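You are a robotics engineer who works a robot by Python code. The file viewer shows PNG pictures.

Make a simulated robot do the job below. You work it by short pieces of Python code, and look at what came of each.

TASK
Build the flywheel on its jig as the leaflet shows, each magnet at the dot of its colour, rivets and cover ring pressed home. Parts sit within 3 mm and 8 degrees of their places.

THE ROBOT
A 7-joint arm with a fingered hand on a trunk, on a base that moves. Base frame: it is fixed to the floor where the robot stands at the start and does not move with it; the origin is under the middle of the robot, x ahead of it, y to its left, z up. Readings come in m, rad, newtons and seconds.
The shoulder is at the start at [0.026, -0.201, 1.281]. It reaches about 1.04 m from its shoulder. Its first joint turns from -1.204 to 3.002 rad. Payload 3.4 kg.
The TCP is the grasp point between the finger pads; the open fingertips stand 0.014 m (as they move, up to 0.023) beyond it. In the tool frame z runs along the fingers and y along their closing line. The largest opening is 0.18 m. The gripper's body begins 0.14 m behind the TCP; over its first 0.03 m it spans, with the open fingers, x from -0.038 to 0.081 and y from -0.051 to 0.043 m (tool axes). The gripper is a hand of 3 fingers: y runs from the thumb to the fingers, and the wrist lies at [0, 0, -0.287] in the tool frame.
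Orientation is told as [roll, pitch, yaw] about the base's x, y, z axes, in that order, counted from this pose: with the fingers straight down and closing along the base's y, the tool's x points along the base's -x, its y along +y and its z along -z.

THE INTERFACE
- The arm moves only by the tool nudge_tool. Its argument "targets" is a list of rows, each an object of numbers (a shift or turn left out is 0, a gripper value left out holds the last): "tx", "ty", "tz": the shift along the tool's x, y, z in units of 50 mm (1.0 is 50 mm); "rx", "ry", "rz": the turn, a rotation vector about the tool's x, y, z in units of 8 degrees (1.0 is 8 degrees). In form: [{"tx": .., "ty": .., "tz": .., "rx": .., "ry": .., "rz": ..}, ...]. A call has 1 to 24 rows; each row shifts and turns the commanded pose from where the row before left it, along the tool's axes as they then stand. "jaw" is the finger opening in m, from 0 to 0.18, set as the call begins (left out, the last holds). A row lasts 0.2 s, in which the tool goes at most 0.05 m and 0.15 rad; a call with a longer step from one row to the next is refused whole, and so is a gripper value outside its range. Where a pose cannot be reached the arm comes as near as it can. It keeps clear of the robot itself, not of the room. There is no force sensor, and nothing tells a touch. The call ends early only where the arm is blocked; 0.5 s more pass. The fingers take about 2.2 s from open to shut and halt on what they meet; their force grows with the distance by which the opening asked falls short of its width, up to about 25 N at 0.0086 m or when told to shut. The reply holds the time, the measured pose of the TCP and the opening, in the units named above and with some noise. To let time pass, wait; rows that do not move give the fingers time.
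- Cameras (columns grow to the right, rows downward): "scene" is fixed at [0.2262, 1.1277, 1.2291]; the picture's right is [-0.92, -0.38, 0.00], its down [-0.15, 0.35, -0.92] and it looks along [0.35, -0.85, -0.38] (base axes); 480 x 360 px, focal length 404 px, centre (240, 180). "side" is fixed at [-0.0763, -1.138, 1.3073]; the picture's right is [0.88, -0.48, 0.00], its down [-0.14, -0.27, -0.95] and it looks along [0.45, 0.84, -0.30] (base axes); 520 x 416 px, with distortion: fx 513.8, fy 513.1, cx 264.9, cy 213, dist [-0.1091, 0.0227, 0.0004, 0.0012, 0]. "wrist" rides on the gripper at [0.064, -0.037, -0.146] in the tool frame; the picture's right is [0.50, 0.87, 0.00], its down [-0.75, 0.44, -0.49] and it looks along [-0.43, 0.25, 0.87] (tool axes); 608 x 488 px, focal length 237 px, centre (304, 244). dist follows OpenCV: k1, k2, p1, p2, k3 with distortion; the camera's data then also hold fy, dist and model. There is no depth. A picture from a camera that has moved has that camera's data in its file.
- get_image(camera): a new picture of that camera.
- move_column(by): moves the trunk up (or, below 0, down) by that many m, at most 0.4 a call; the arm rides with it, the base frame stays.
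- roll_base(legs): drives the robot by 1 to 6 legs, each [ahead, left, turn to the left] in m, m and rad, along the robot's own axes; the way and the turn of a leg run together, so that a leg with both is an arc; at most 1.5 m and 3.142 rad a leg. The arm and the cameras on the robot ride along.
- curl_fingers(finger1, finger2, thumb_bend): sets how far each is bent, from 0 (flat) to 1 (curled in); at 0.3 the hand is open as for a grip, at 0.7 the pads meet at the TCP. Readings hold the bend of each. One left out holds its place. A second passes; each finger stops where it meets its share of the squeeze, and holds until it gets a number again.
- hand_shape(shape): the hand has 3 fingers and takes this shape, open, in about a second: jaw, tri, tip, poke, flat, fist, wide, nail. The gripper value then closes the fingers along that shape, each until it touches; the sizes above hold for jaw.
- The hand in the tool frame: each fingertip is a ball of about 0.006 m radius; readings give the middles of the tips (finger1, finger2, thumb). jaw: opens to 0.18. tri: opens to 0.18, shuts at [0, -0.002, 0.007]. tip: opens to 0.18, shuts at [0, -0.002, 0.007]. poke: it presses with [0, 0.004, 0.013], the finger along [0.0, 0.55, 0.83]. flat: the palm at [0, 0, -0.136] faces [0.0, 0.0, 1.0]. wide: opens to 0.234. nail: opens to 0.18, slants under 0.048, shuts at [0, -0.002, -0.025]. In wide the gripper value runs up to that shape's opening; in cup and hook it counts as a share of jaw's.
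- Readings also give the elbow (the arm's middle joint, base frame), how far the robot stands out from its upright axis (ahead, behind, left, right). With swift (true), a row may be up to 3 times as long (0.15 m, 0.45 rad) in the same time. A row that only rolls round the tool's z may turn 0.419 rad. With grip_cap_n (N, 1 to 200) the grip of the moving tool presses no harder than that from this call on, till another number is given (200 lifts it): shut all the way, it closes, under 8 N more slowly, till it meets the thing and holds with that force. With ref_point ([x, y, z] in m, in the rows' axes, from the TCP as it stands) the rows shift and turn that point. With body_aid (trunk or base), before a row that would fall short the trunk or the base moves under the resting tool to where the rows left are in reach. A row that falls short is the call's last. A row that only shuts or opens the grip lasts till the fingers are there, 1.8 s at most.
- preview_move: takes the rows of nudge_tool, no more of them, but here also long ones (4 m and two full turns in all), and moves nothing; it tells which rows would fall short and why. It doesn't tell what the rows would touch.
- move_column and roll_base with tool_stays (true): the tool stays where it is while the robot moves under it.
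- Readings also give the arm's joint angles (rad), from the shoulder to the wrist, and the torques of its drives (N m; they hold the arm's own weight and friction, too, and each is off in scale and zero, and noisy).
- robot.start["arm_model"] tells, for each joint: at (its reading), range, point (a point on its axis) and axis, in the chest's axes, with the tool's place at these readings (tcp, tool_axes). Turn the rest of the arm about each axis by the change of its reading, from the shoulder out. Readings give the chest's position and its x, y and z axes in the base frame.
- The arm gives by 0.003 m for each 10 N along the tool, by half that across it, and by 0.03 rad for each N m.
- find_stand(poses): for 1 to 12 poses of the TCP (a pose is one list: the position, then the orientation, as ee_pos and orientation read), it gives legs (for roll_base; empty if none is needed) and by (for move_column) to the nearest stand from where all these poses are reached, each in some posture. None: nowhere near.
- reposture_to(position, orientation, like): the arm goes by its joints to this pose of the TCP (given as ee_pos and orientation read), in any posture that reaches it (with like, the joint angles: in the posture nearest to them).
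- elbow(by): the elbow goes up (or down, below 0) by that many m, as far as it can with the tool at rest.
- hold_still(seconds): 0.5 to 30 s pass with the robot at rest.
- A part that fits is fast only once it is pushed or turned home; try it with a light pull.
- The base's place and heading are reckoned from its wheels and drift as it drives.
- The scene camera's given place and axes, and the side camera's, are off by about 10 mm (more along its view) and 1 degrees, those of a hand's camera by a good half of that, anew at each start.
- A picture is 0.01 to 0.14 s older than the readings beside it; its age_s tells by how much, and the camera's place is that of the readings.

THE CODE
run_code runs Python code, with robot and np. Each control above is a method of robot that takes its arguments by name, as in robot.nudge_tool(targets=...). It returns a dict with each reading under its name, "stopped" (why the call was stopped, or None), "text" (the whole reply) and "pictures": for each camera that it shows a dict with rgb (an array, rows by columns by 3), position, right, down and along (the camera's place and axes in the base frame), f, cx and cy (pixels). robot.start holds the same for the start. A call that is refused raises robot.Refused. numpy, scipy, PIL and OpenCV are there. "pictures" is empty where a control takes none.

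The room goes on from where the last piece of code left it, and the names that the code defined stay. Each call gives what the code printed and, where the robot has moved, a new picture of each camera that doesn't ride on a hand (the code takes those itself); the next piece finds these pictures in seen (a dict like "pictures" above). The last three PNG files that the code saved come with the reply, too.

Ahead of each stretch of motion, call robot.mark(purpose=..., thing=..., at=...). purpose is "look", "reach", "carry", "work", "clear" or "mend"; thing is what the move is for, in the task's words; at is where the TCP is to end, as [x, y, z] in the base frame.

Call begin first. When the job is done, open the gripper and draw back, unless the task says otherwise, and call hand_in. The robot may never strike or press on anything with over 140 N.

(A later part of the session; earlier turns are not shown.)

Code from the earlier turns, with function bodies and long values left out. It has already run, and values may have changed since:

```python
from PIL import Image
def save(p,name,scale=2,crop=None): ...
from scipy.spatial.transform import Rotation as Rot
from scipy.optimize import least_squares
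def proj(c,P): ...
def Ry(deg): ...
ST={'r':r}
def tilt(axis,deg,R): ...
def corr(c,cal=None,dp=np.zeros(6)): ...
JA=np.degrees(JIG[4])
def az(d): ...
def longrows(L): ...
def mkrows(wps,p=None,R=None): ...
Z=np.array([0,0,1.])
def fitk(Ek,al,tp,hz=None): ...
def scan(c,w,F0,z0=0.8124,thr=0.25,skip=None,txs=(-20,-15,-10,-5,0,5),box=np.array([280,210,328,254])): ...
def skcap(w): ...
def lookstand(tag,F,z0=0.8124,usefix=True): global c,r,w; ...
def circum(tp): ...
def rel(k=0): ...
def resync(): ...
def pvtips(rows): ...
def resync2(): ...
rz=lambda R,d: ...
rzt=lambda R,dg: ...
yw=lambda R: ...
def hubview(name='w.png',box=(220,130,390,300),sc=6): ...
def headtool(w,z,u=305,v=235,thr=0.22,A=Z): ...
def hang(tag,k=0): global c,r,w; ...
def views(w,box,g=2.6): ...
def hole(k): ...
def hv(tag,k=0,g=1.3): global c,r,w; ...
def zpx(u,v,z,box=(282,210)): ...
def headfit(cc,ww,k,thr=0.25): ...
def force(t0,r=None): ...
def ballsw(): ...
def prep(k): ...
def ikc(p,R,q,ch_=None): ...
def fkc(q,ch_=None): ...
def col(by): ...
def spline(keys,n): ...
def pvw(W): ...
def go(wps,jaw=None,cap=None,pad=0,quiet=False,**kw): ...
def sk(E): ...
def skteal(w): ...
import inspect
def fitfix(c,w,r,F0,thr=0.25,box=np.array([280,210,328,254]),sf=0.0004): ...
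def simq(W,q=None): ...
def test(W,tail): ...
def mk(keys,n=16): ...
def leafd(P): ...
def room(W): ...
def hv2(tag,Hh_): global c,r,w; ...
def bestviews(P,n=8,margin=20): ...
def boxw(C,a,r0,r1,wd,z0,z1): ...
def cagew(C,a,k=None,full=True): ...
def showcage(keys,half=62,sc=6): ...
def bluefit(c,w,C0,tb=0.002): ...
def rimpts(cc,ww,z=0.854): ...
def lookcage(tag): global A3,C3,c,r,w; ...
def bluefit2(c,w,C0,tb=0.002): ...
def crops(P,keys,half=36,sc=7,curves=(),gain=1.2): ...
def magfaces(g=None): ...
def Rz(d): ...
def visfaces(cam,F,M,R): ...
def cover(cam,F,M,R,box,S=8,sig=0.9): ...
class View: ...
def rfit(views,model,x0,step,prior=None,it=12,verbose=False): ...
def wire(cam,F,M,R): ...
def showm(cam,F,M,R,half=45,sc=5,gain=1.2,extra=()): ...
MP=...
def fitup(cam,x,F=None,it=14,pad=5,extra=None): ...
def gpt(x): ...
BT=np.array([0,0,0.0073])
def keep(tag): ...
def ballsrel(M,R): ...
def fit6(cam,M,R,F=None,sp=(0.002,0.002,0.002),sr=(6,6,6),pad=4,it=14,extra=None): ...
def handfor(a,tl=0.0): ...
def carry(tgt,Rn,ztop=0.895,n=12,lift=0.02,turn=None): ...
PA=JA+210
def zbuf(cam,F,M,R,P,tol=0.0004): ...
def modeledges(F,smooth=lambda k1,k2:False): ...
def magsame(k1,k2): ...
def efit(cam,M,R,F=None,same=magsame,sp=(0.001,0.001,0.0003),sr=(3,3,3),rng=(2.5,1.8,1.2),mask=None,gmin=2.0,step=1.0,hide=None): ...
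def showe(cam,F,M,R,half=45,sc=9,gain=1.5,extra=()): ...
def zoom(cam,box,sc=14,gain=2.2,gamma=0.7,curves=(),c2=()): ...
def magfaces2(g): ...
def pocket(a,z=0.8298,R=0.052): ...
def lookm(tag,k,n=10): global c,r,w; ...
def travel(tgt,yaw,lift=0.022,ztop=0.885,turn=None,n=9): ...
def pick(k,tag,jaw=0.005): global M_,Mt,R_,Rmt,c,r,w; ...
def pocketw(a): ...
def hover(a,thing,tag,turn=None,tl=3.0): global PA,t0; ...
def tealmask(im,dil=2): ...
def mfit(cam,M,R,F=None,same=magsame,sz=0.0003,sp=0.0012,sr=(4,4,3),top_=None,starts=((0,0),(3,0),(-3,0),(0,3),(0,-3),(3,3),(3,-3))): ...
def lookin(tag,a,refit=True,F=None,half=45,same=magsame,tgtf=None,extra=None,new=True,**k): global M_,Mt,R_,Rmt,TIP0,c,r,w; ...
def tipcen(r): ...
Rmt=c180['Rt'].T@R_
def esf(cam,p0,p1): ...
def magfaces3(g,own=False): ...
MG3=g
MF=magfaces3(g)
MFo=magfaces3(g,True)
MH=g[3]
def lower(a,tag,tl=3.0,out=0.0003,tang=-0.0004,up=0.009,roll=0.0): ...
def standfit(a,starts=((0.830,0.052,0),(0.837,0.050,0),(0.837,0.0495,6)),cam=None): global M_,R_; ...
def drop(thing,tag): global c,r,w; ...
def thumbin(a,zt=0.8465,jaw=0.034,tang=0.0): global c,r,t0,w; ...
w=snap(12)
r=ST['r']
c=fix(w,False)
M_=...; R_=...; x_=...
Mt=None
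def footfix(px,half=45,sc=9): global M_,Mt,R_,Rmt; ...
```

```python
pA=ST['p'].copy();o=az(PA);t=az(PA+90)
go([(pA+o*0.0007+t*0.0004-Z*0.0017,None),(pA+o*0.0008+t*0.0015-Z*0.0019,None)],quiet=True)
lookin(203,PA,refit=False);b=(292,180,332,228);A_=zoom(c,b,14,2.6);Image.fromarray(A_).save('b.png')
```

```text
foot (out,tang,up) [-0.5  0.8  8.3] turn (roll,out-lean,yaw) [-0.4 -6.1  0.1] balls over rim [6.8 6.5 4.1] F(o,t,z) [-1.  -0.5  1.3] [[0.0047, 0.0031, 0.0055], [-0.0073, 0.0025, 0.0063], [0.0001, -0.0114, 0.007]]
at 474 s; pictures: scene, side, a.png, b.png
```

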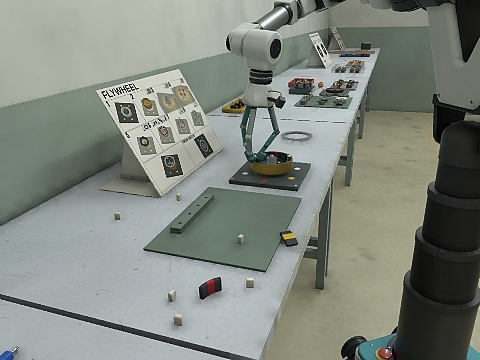

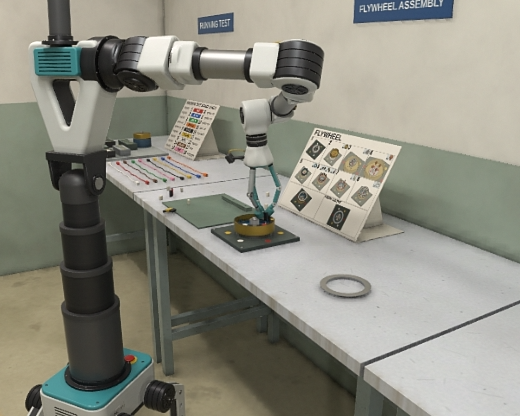

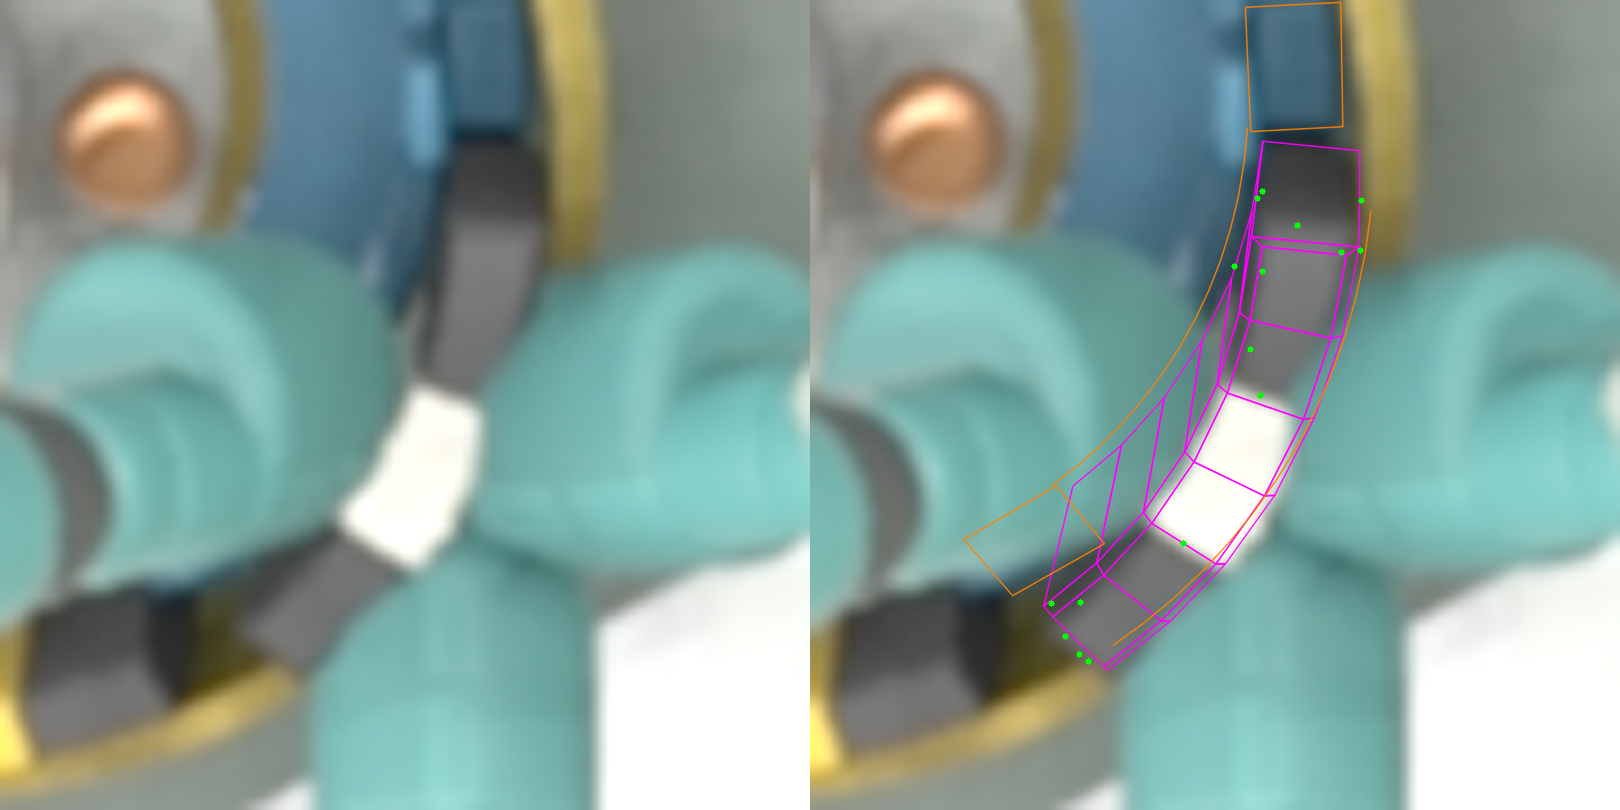

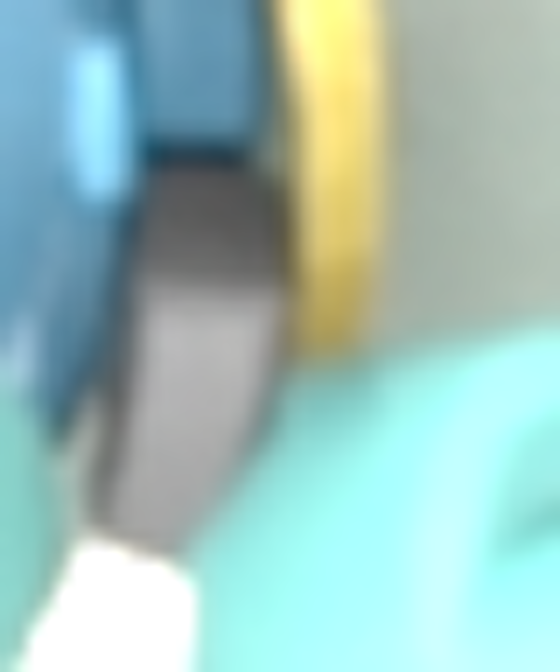

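```python
drop('white magnet',204)
```

```text
t 475.6 pos [0.5982 0.1417 0.8639] err mm [-1.3  0.5  0.2] rot err deg [-0.16  0.25 -0.02] w 0.0224 q [ 1.02  1.63 -1.41  2.16 -1.89  1.19 -2.36] stopped None
tips [[0.0119, 0.0066, 0.0059], [-0.0119, 0.0053, 0.0061], [-0.0006, -0.0166, 0.0071]] [0.66, 0.67, 0.65]
0.830 [-0.2 -0.3  1.3] [-1.7 -1.8  0.2] rms 0.42 39
0.837 [-1.5  1.6  6.3] [-2.1 -2.5 -0.2] rms 0.41 38
0.837 [-2.2  4.   7.3] [ 1.9 -1.5  1.3] rms 0.40 38
at 476 s; pictures: scene, side, a.png
```

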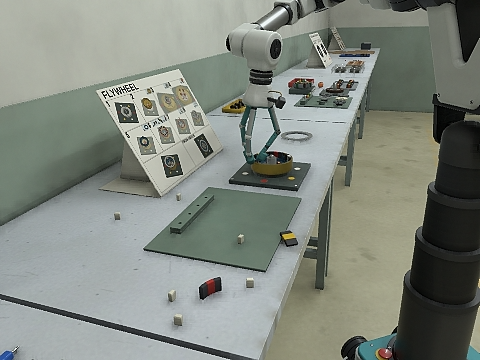

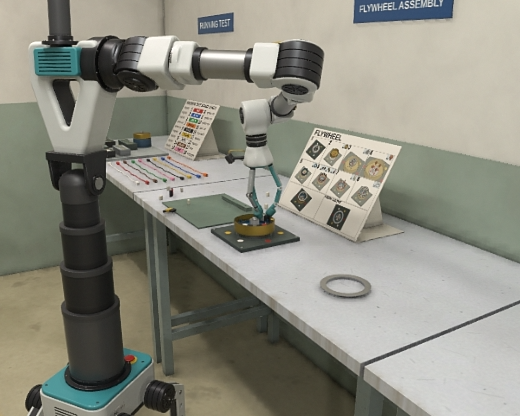

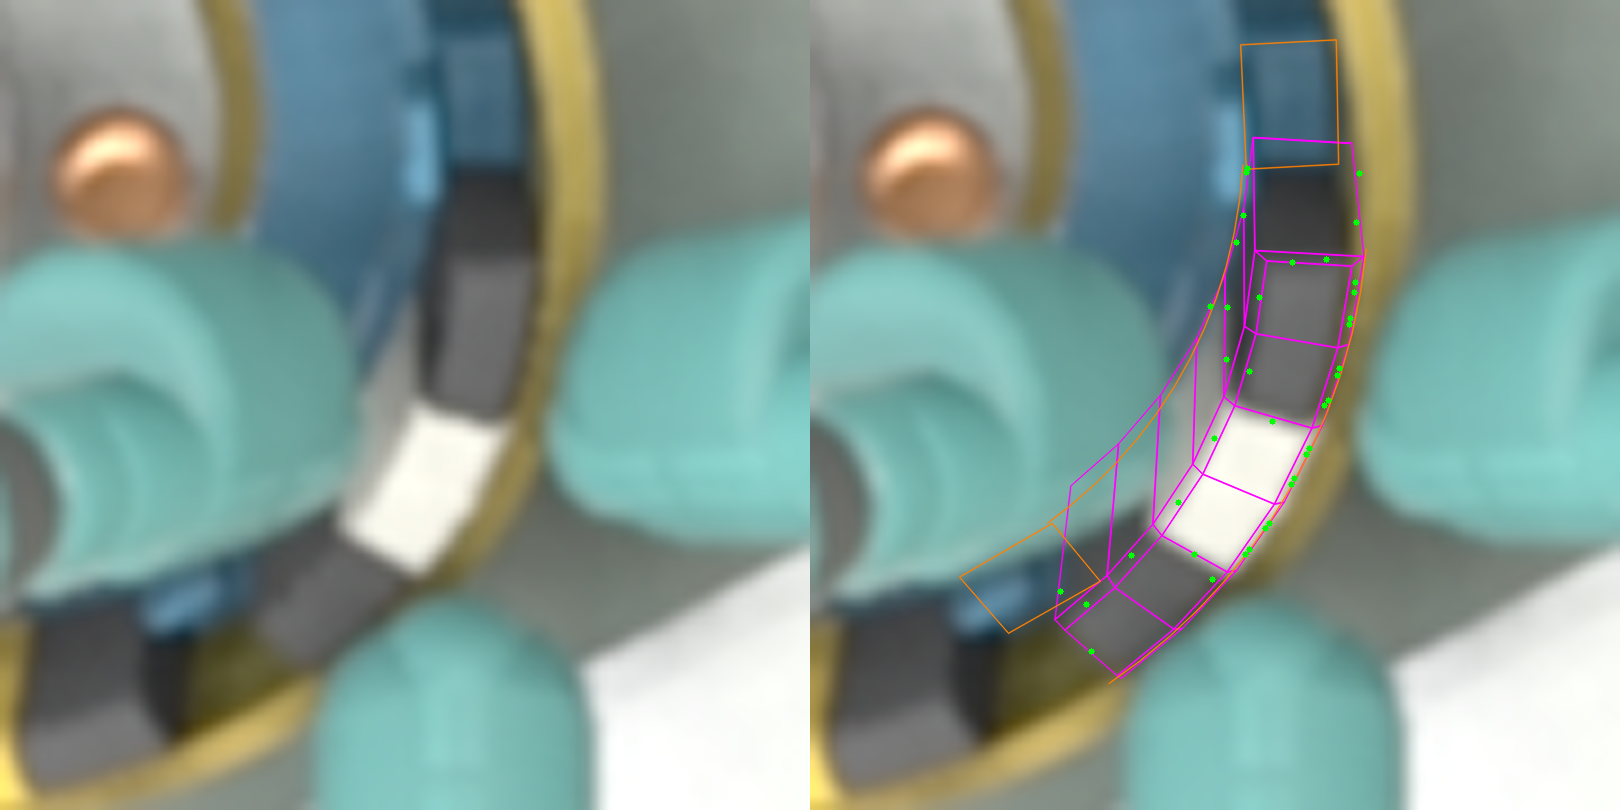

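```python
x=MP['R2'];tgt=gpt(x)+Z*(0.0073+0.02)
W=travel(tgt,x[3]+270,lift=0.018,n=13);print(np.array([w_[0] for w_ in W]).round(3)[::3],len(mkrows(W)[0]))
robot.mark(purpose='reach',thing='red magnet',at=list(gpt(x)+Z*0.0073))
go(W,jaw=0.032,cap=8)
x=lookm(205,'R2');save(w,'b.png',2)
```

```text
[[0.6   0.141 0.882]
 [0.582 0.222 0.884]
 [0.545 0.398 0.885]
 [0.508 0.575 0.885]
 [0.491 0.653 0.855]] 20
t 480.2 pos [0.4905 0.6535 0.8443] err mm [-0.8  0.4 -2.1] rot err deg [-0.02  0.21  0.12] w 0.0319 q [ 1.19  0.21 -1.33  1.2  -1.99  1.56 -1.03] stopped None
R2 [  0.4917   0.6517   0.8005 -29.0947] rms 4.4 tcp-grip (out,tang,up) [-3.5  1.6 17.4] yaw err 2.2 balls [[9.0, 21.1, 36.1], [12.3, -18.8, 35.4], [-23.4, 1.0, 36.9]]
at 480 s; pictures: scene, side, a.png, b.png
```

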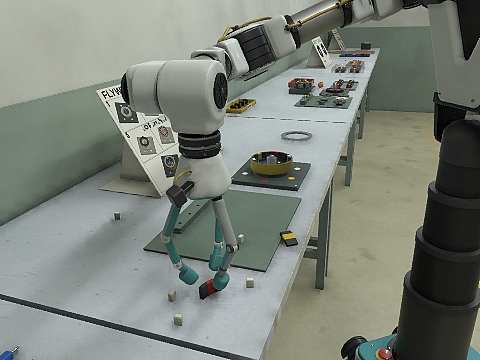

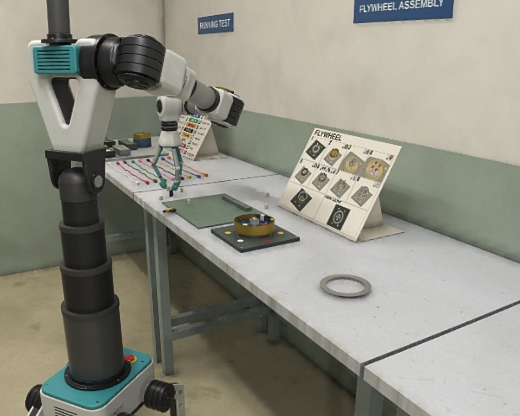

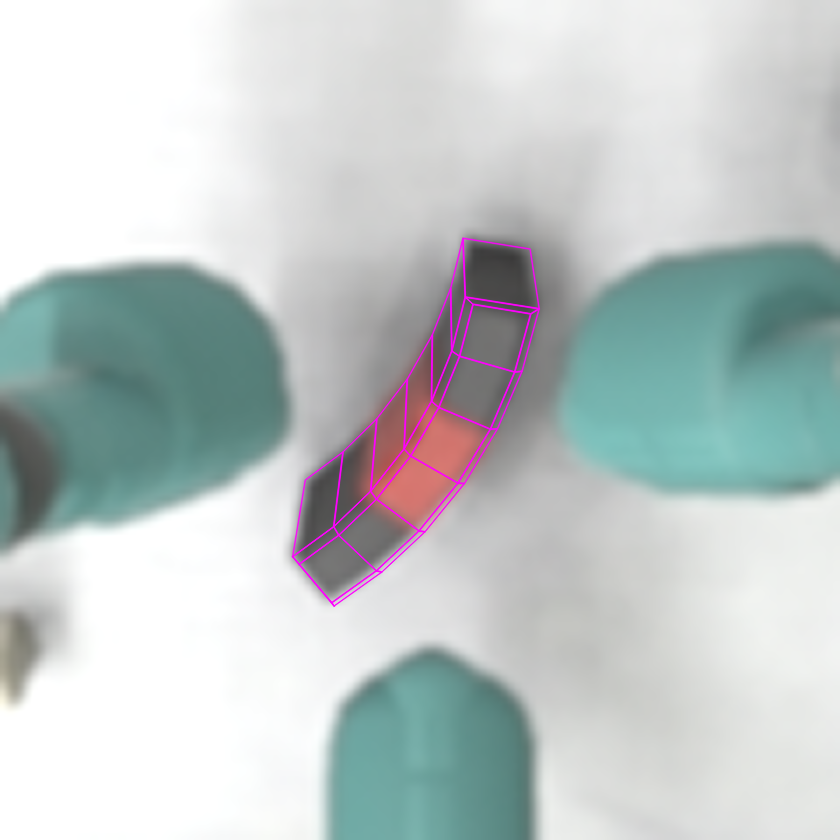

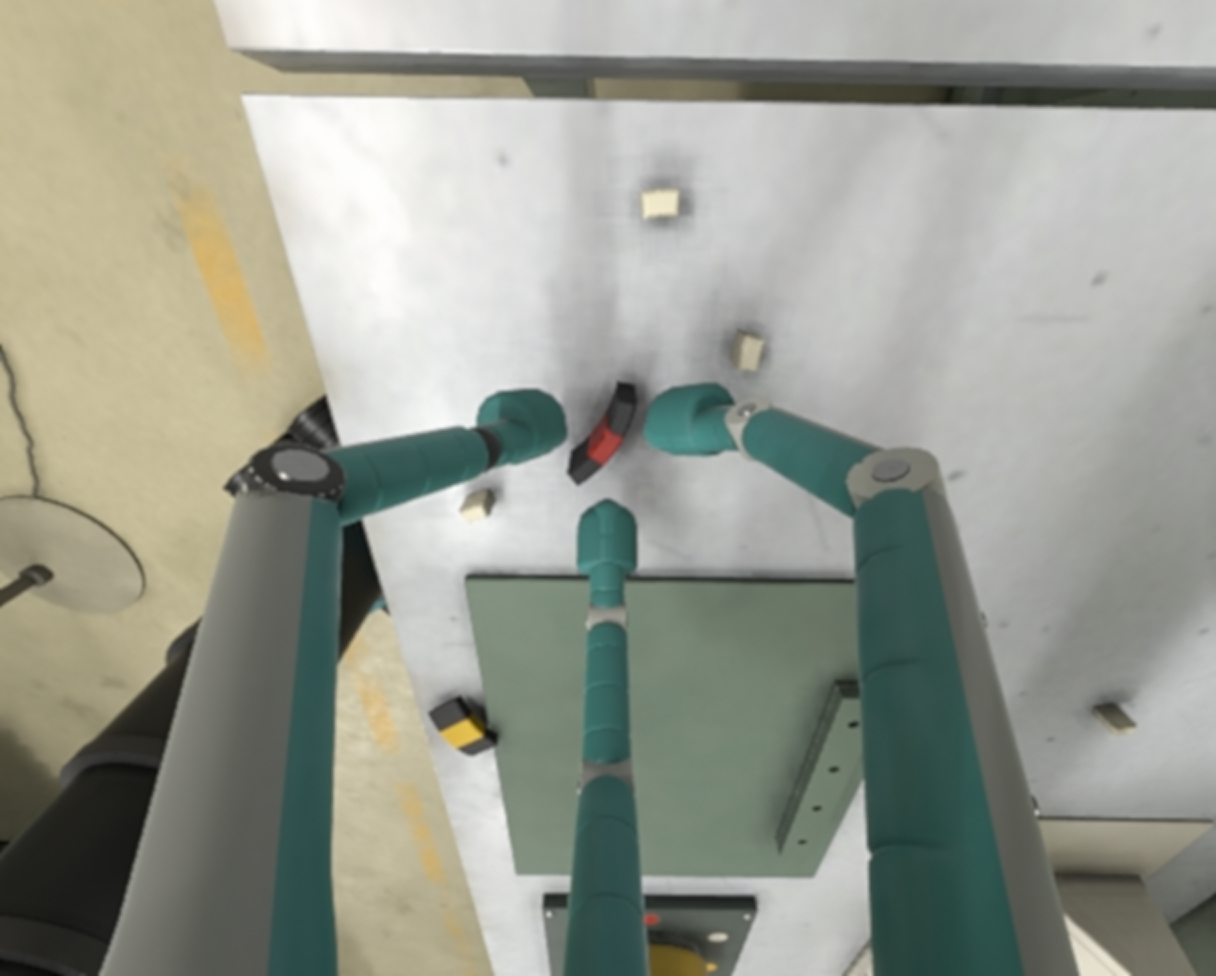

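```python
a=JA+90
for y_ in (2,-3,-8,-14):
  for tl in (0,5):
    Rn=tilt(az(a+90),-tl,Ry(y_));pf=pocket(a,0.864)
    P=[(ST['p']+Z*0.04+(pf+Z*0.03-ST['p']-Z*0.04)*s,Ry(243+(y_-243)*s)) for s in np.linspace(0,1,14)]+[(pf+Z*0.02,Rn),(pf,Rn)]
    print(y_,tl,robot.preview_move(targets=longrows(P))['text'].split('fingertips')[0][:150].replace('\n',' '))
```

```text
2 0 every row is in reach 
2 5 every row is in reach 
-3 0 every row is in reach 
-3 5 every row is in reach 
-8 0 every row is in reach 
-8 5 every row is in reach 
-14 0 every row is in reach 
-14 5 every row is in reach
at 480 s; pictures: scene, side
```

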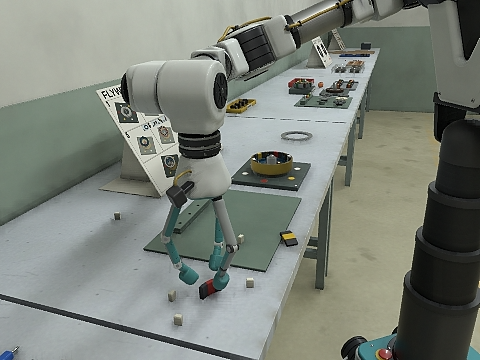

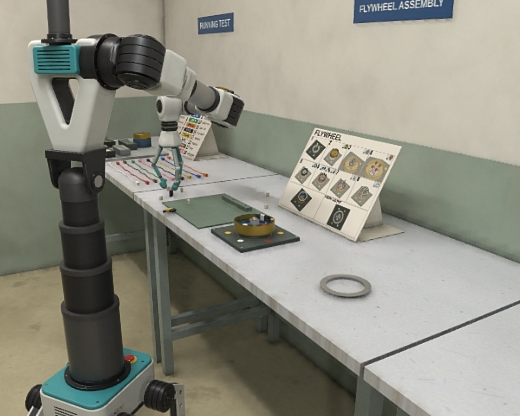

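```python
src=inspect.getsource(pick).replace("tgt=aim(c,BT,gpt(x),Rn);","tgt=aim(c,BT,gpt(x),Rn);tgt[2]=aim(c,BT,gpt(x),Rn,k=0.2)[2]-0.0003;"); exec(src)
GD=0.0031;Mt=None
pick('R2',206)
if Mt is not None:
    TIP0=tipcen(r);Image.open('a.png').save('b.png')
    hover(JA+90,'red magnet',208,tl=7,turn=-241)
```

```text
R2 [  0.4915   0.6508   0.8005 -28.8297] rms 3.9 tcp-grip (out,tang,up) [-1.   0.8 -0.1] yaw err -0.1 balls [[8.2, 13.0, 20.3], [8.4, -11.0, 20.0], [-14.6, 0.2, 19.0]]
R2 [  0.4915   0.6509   0.8005 -28.7136] rms 3.9 tcp-grip (out,tang,up) [-0.6  0.6 -0.3] yaw err -0.2 balls [[8.2, 15.9, 18.5], [9.8, -14.1, 18.4], [-15.2, 0.2, 19.1]]
t 483.1 pos [0.4923 0.6495 0.8263] err mm [-1.8  0.7  0.1] rot err deg [0.14 0.38 0.26] w 0.0094 q [ 1.16  0.21 -1.34  1.18 -2.    1.53 -1.01] stopped None
tips [[0.0049, 0.0037, 0.006], [-0.0051, 0.0043, 0.0056], [0.0003, -0.011, 0.0079]] [0.7, 0.7, 0.67]
in hand [-0.8 -0.   0.2] [ 1.2 -1.2  2.4] 3.2 [[6.1, 4.7, 19.2], [6.3, -5.4, 19.8], [-8.8, 0.7, 17.8]]
46 rows, yaw 359
t 493.4 pos [0.5548 0.1629 0.8827] err mm [-0.6  1.5  0.9] rot err deg [0.01 0.1  0.16] w 0.0093 q [ 0.47  1.7  -0.91  2.23 -1.75  1.04  2.88] stopped None
9.9:[ 1.4 -0.5 -0.8] | 9.3:[ 1.7 -0.4 -0.7] | 8.9:[ 1.9 -0.3 -0.8] | 8.8:[ 1.7 -0.4 -0.8]
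rms 0.29 17
foot (out,tang,up) [-2.9 -0.9 26.1] turn (roll,out-lean,yaw) [ 1.6 -8.  -0.6] balls over rim [23.5 23.7 20.9] F(o,t,z) [0. 0. 0.] [[0.0059, 0.0041, 0.0064], [-0.0048, 0.0029, 0.0063], [0.0004, -0.012, 0.0075]]
at 493 s; pictures: scene, side, b.png, a.png
```

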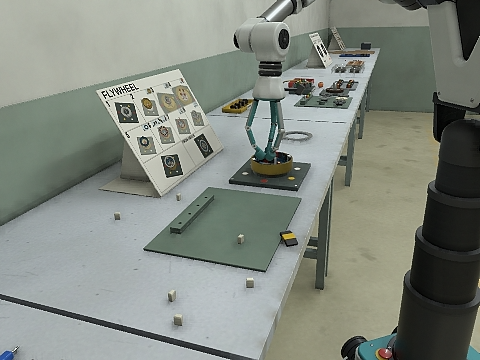

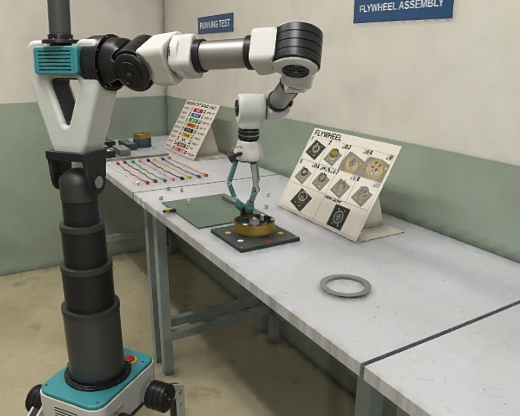

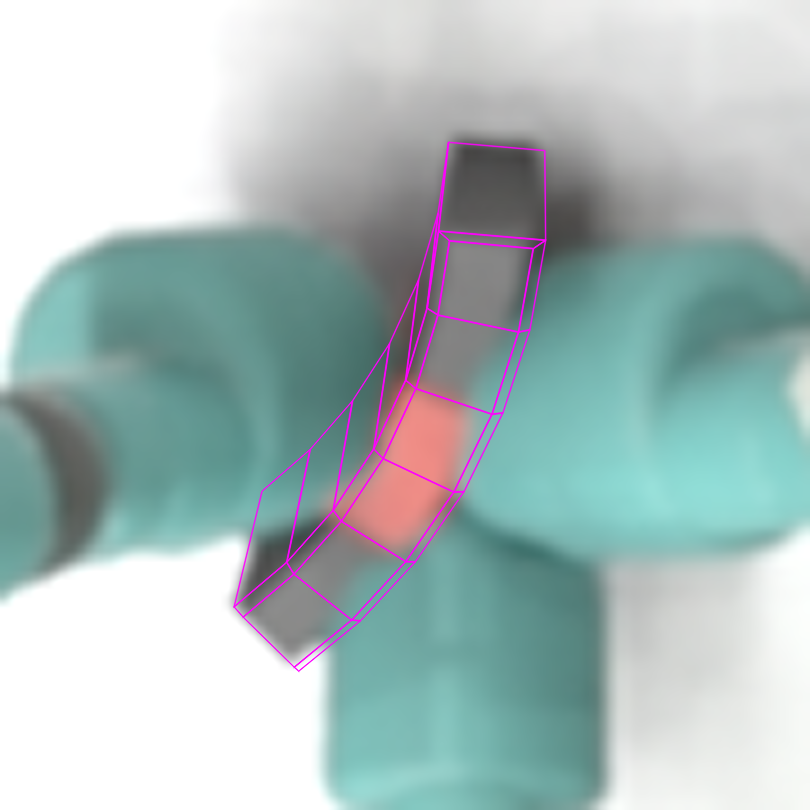

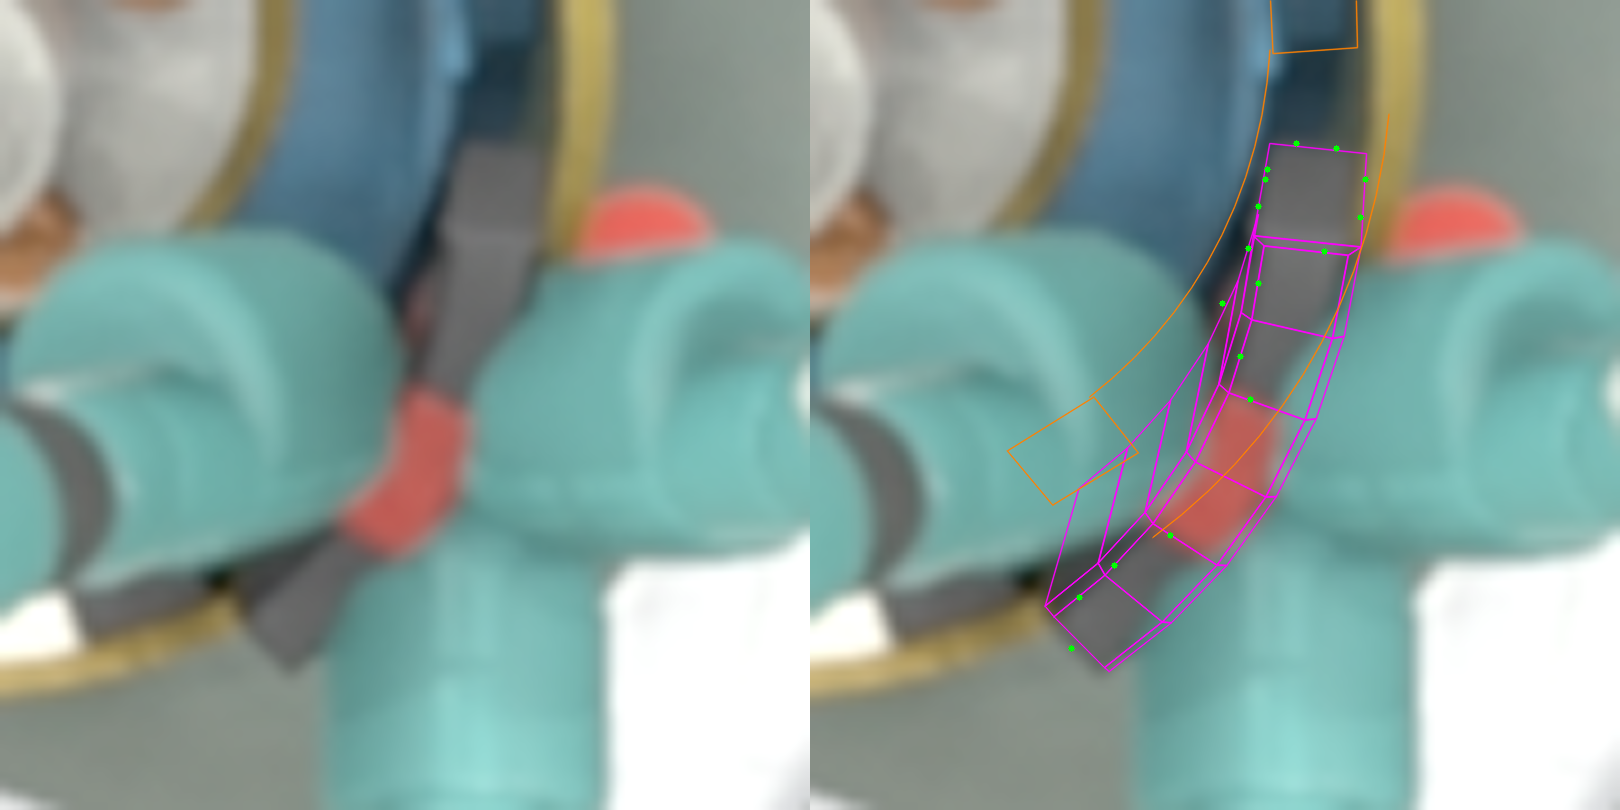

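```python
import inspect
print(PA)
e,rv=lower(PA,209,tl=6.5,out=0.0,tang=0.0008,up=0.009,roll=-1.0)
```

```text
92.20868622258081
foot (out,tang,up) [-0.5  1.3  9.1] turn (roll,out-lean,yaw) [-0.7 -6.4 -0. ] balls over rim [6.2 6.8 4.2] F(o,t,z) [-0.7  0.   1.2] [[0.0059, 0.0041, 0.0064], [-0.0048, 0.0029, 0.0063], [0.0004, -0.012, 0.0075]]
at 494 s; pictures: scene, side, a.png, b.png
```

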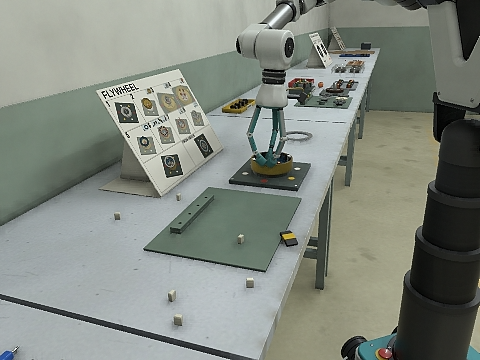

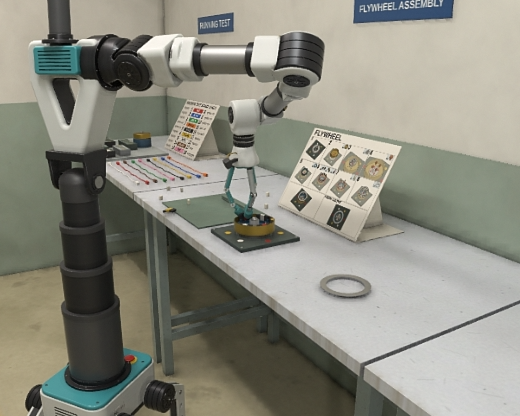

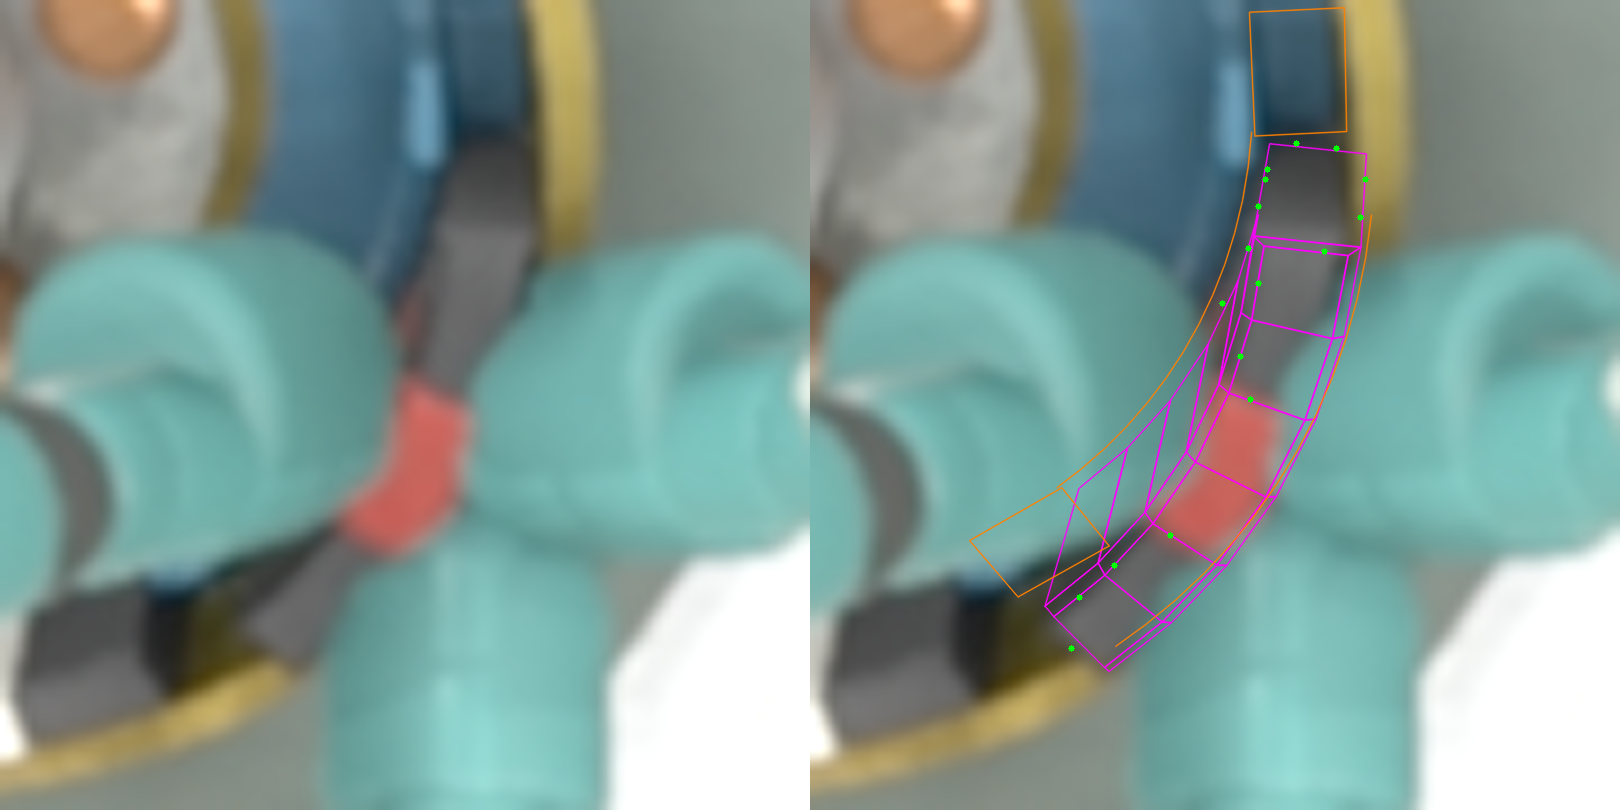

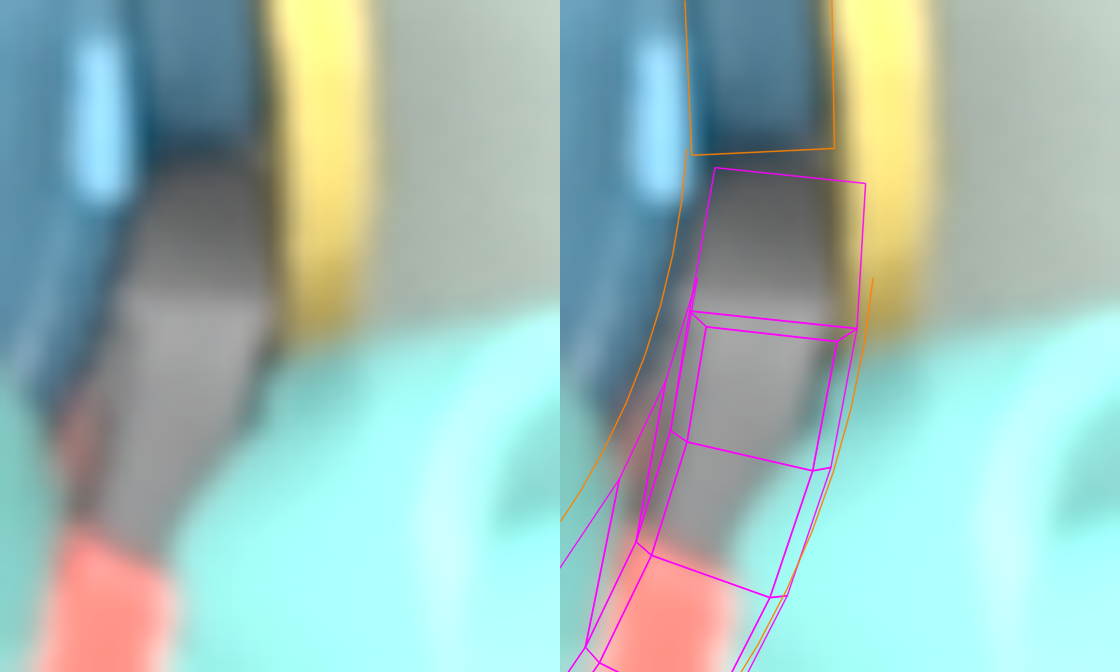

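```python
drop('red magnet',210)
```

```text
t 495.8 pos [0.5531 0.1657 0.8639] err mm [ 0.7  0.9 -0.9] rot err deg [-0.02  0.24  0.25] w 0.0229 q [ 0.46  1.65 -0.91  2.25 -1.87  1.08  2.96] stopped None
tips [[0.0153, 0.0088, 0.0067], [-0.0135, 0.0079, 0.0068], [0.0003, -0.0174, 0.007]] [0.65, 0.65, 0.65]
0.830 [-0.8  0.1  0.3] [ 0.8 -1.5  0.5] rms 0.31 35
0.837 [-2.4  3.6  6.4] [ 0.9 -1.9  1.8] rms 0.36 40
0.837 [-2.  -0.7  7.4] [2.9 8.5 0.9] rms 0.35 24
at 496 s; pictures: scene, side, a.png
```

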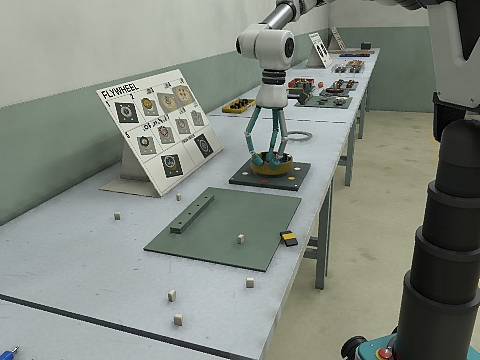

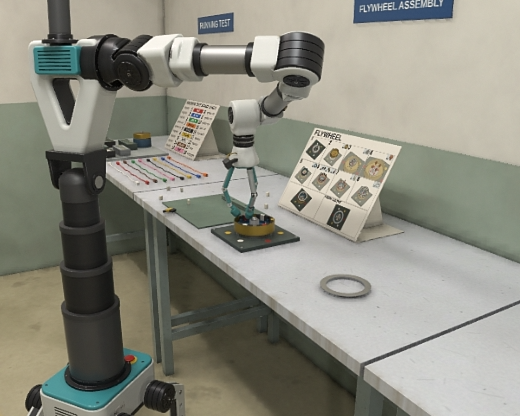

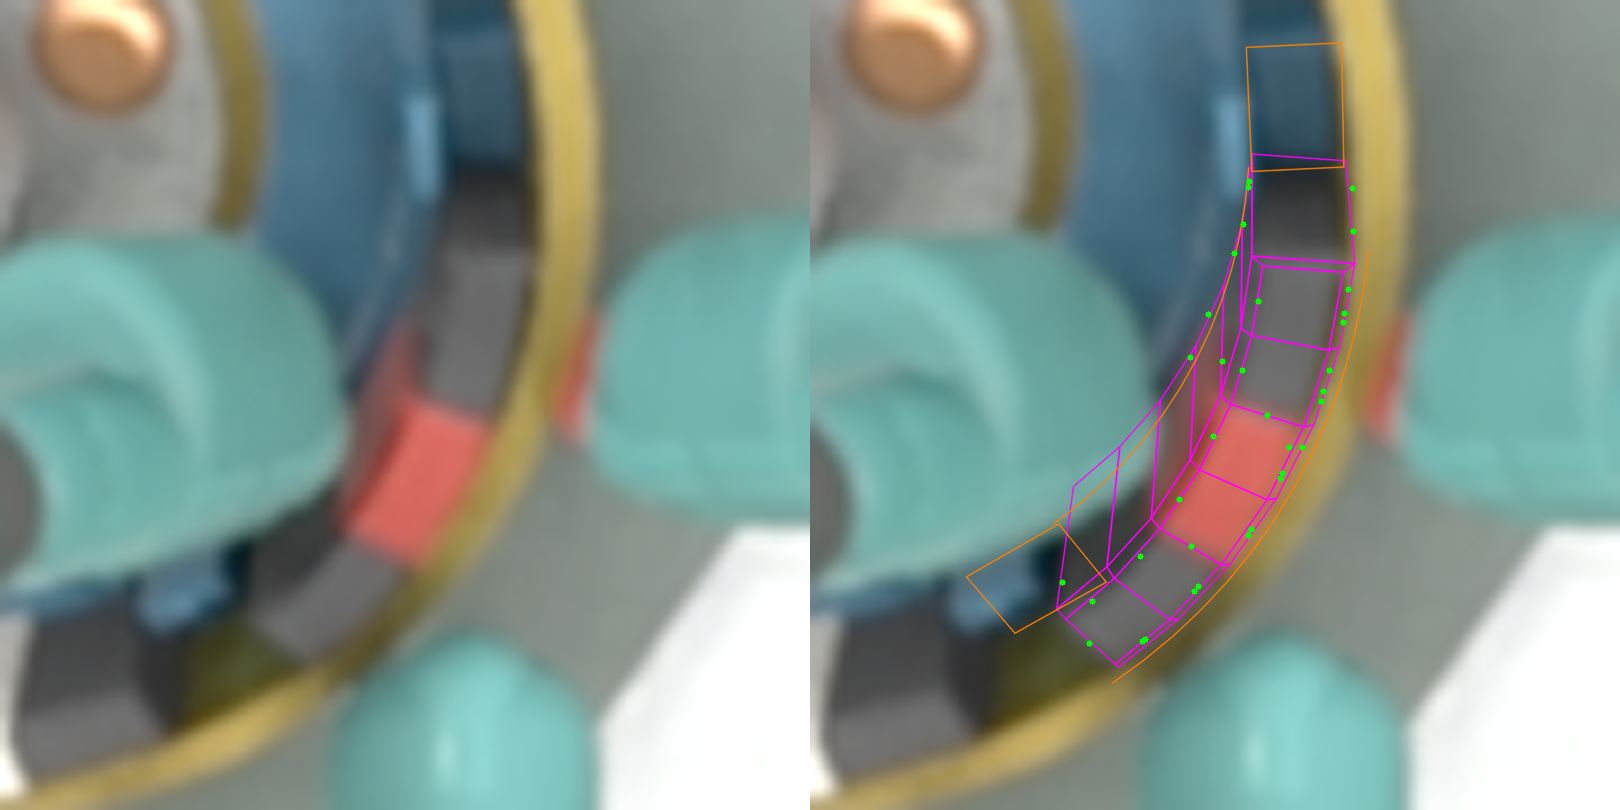

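```python
P=np.array([0.415,0.452,0.806]);bv=bestviews(P,10);print(bv)
ks=[b[1] for b in bv]
Image.fromarray(np.vstack([crops(P,ks[:4],30,7),crops(P,ks[4:8],30,7)])).save('a.png')
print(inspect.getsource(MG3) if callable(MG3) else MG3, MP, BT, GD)
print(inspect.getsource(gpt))
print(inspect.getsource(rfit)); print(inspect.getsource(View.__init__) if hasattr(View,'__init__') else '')
```

```text
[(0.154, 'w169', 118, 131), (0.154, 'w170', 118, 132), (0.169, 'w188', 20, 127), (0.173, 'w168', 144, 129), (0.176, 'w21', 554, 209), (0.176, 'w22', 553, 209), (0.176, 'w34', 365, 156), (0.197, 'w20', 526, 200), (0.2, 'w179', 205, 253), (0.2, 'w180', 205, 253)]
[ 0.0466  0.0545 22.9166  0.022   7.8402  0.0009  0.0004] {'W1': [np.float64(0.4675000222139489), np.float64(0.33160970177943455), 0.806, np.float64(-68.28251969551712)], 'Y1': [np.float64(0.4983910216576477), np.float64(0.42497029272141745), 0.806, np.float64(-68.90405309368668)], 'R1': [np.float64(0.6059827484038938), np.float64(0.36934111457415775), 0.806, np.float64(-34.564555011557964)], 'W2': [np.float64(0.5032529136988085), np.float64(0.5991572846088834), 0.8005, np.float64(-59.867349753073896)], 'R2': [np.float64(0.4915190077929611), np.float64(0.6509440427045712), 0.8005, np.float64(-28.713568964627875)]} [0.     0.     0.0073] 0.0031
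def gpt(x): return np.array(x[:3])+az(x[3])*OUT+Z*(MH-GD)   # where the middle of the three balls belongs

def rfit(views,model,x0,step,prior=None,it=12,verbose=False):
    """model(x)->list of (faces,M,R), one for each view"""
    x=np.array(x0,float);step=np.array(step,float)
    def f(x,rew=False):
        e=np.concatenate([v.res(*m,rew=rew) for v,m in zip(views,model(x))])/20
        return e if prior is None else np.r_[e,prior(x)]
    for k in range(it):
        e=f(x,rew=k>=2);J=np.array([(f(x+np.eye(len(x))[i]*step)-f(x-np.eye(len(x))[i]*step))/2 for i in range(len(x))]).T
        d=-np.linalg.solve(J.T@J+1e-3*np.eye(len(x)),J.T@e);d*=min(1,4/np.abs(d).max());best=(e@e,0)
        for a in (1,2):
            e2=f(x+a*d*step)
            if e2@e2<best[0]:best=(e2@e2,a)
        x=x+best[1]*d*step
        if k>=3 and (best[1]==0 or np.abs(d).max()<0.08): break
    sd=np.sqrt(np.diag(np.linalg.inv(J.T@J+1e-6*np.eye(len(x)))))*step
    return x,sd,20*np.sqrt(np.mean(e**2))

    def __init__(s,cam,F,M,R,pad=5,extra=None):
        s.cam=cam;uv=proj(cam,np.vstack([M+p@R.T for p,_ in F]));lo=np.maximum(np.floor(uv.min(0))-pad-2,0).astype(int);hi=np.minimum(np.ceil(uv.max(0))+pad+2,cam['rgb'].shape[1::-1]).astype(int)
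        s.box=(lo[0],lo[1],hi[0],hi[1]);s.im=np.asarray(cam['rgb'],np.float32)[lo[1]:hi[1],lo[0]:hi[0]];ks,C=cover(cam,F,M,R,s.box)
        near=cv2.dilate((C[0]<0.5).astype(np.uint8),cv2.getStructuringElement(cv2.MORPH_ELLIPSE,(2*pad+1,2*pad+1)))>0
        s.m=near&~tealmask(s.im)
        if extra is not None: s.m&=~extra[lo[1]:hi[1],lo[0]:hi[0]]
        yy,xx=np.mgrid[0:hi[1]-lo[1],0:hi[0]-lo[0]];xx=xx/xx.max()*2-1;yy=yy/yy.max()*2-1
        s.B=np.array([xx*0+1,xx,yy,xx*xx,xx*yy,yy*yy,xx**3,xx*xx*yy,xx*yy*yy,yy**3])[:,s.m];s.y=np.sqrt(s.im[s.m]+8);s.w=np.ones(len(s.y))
at 496 s; pictures: a.png
```

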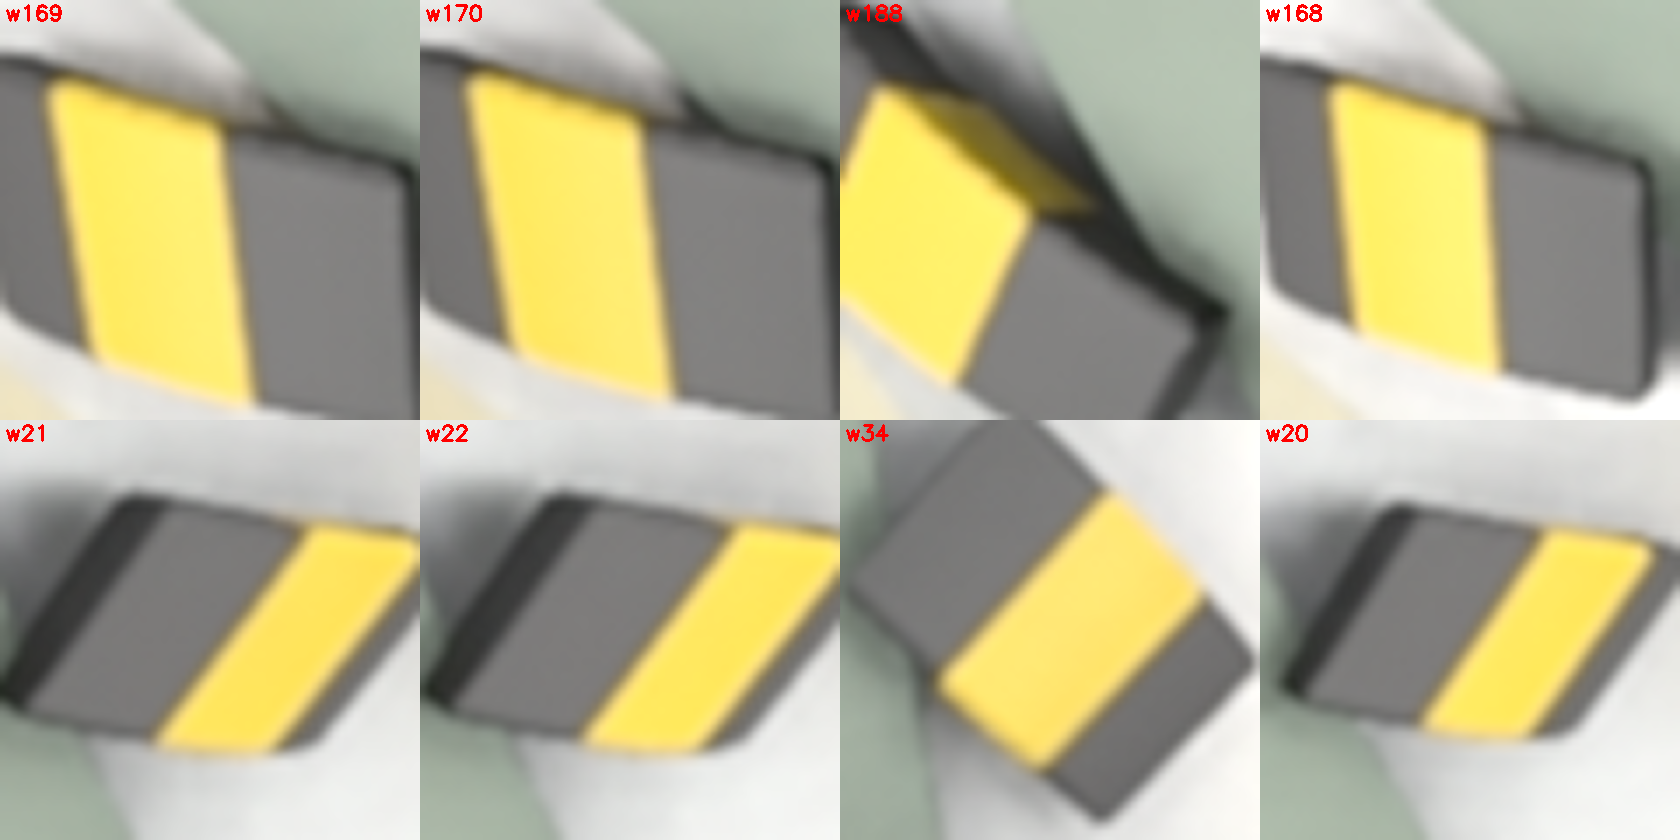

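```python
V=np.vstack([p for p,_ in MF]);print(V.min(0),V.max(0))
ycen=np.array([-0.001,0,MH/2])
def lying(x):
    Rb=np.c_[Z,az(x[3]),np.cross(Z,az(x[3]))]
    R=Rb@Rot.from_rotvec(np.radians([0,x[4],x[5]])).as_matrix();return np.array(x[:3])-R@ycen,R
x0=np.array([0.415,0.452,0.8095,-53,0,0])
keys=['w169','w168','w21','w34','w179','w20']
cams=[corr(globals()[k]) for k in keys]
ims=[showm(cc,MF,*lying(x0),45,4) for cc in cams];Image.fromarray(np.vstack([np.hstack(ims[:3]),np.hstack(ims[3:])])).save('a.png')
```

```text
[-0.0076 -0.0212  0.    ] [0.004  0.0212 0.022 ]
at 496 s; pictures: a.png
```

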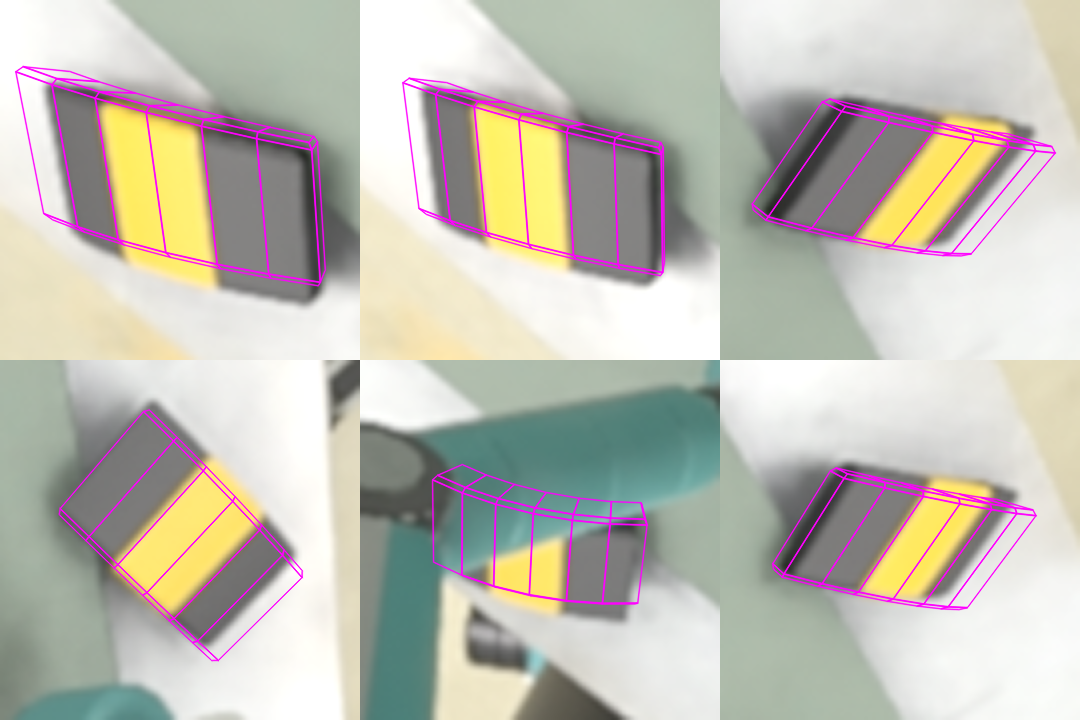

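```python
x=np.array([0.415,0.450,0.8095,-53,0,-8.])
use=[cams[i] for i in (0,2,3)]
for rep in range(3):
    vs=[View(cc,MF,*lying(x),pad=7) for cc in use]
    x,sd,rms=rfit(vs,lambda x:[(MF,*lying(x))]*len(vs),x,[0.0004]*3+[1.2]*3,it=12);print(np.round(x,4),rms)
XL=x.copy();Ml,Rl=lying(x)
ims=[showm(cc,MF,*lying(x),45,4) for cc in cams];Image.fromarray(np.vstack([np.hstack(ims[:3]),np.hstack(ims[3:])])).save('a.png')
for sy in (-1,1):
  for zz in (0,MH):
    print(sy,zz,(Ml+Rl@np.array([-0.0076,sy*0.0181,zz])).round(4),(Ml+Rl@np.array([-0.0003,sy*0.0212,zz])).round(4))
print(Rl.round(3))
```

```text
[  0.4151   0.4496   0.8111 -52.1698  -0.4398  -9.5639] 5.431558201081955
[  0.4152   0.4495   0.8112 -52.1115  -0.8219  -9.5472] 5.156377627719677
[  0.4152   0.4495   0.8112 -52.1115  -0.8219  -9.5472] 5.170994718012696
-1 0 [0.3961 0.4559 0.8018] [0.3936 0.4593 0.8085]
-1 0.022048857204069156 [0.4135 0.4694 0.8015] [0.411  0.4728 0.8082]
1 0 [0.4181 0.4277 0.8078] [0.4193 0.4263 0.8156]
1 0.022048857204069156 [0.4355 0.4413 0.8075] [0.4367 0.4399 0.8152]
[[-0.091  0.607  0.79 ]
 [ 0.14  -0.778  0.613]
 [ 0.986  0.166 -0.014]]
at 496 s; pictures: a.png
```

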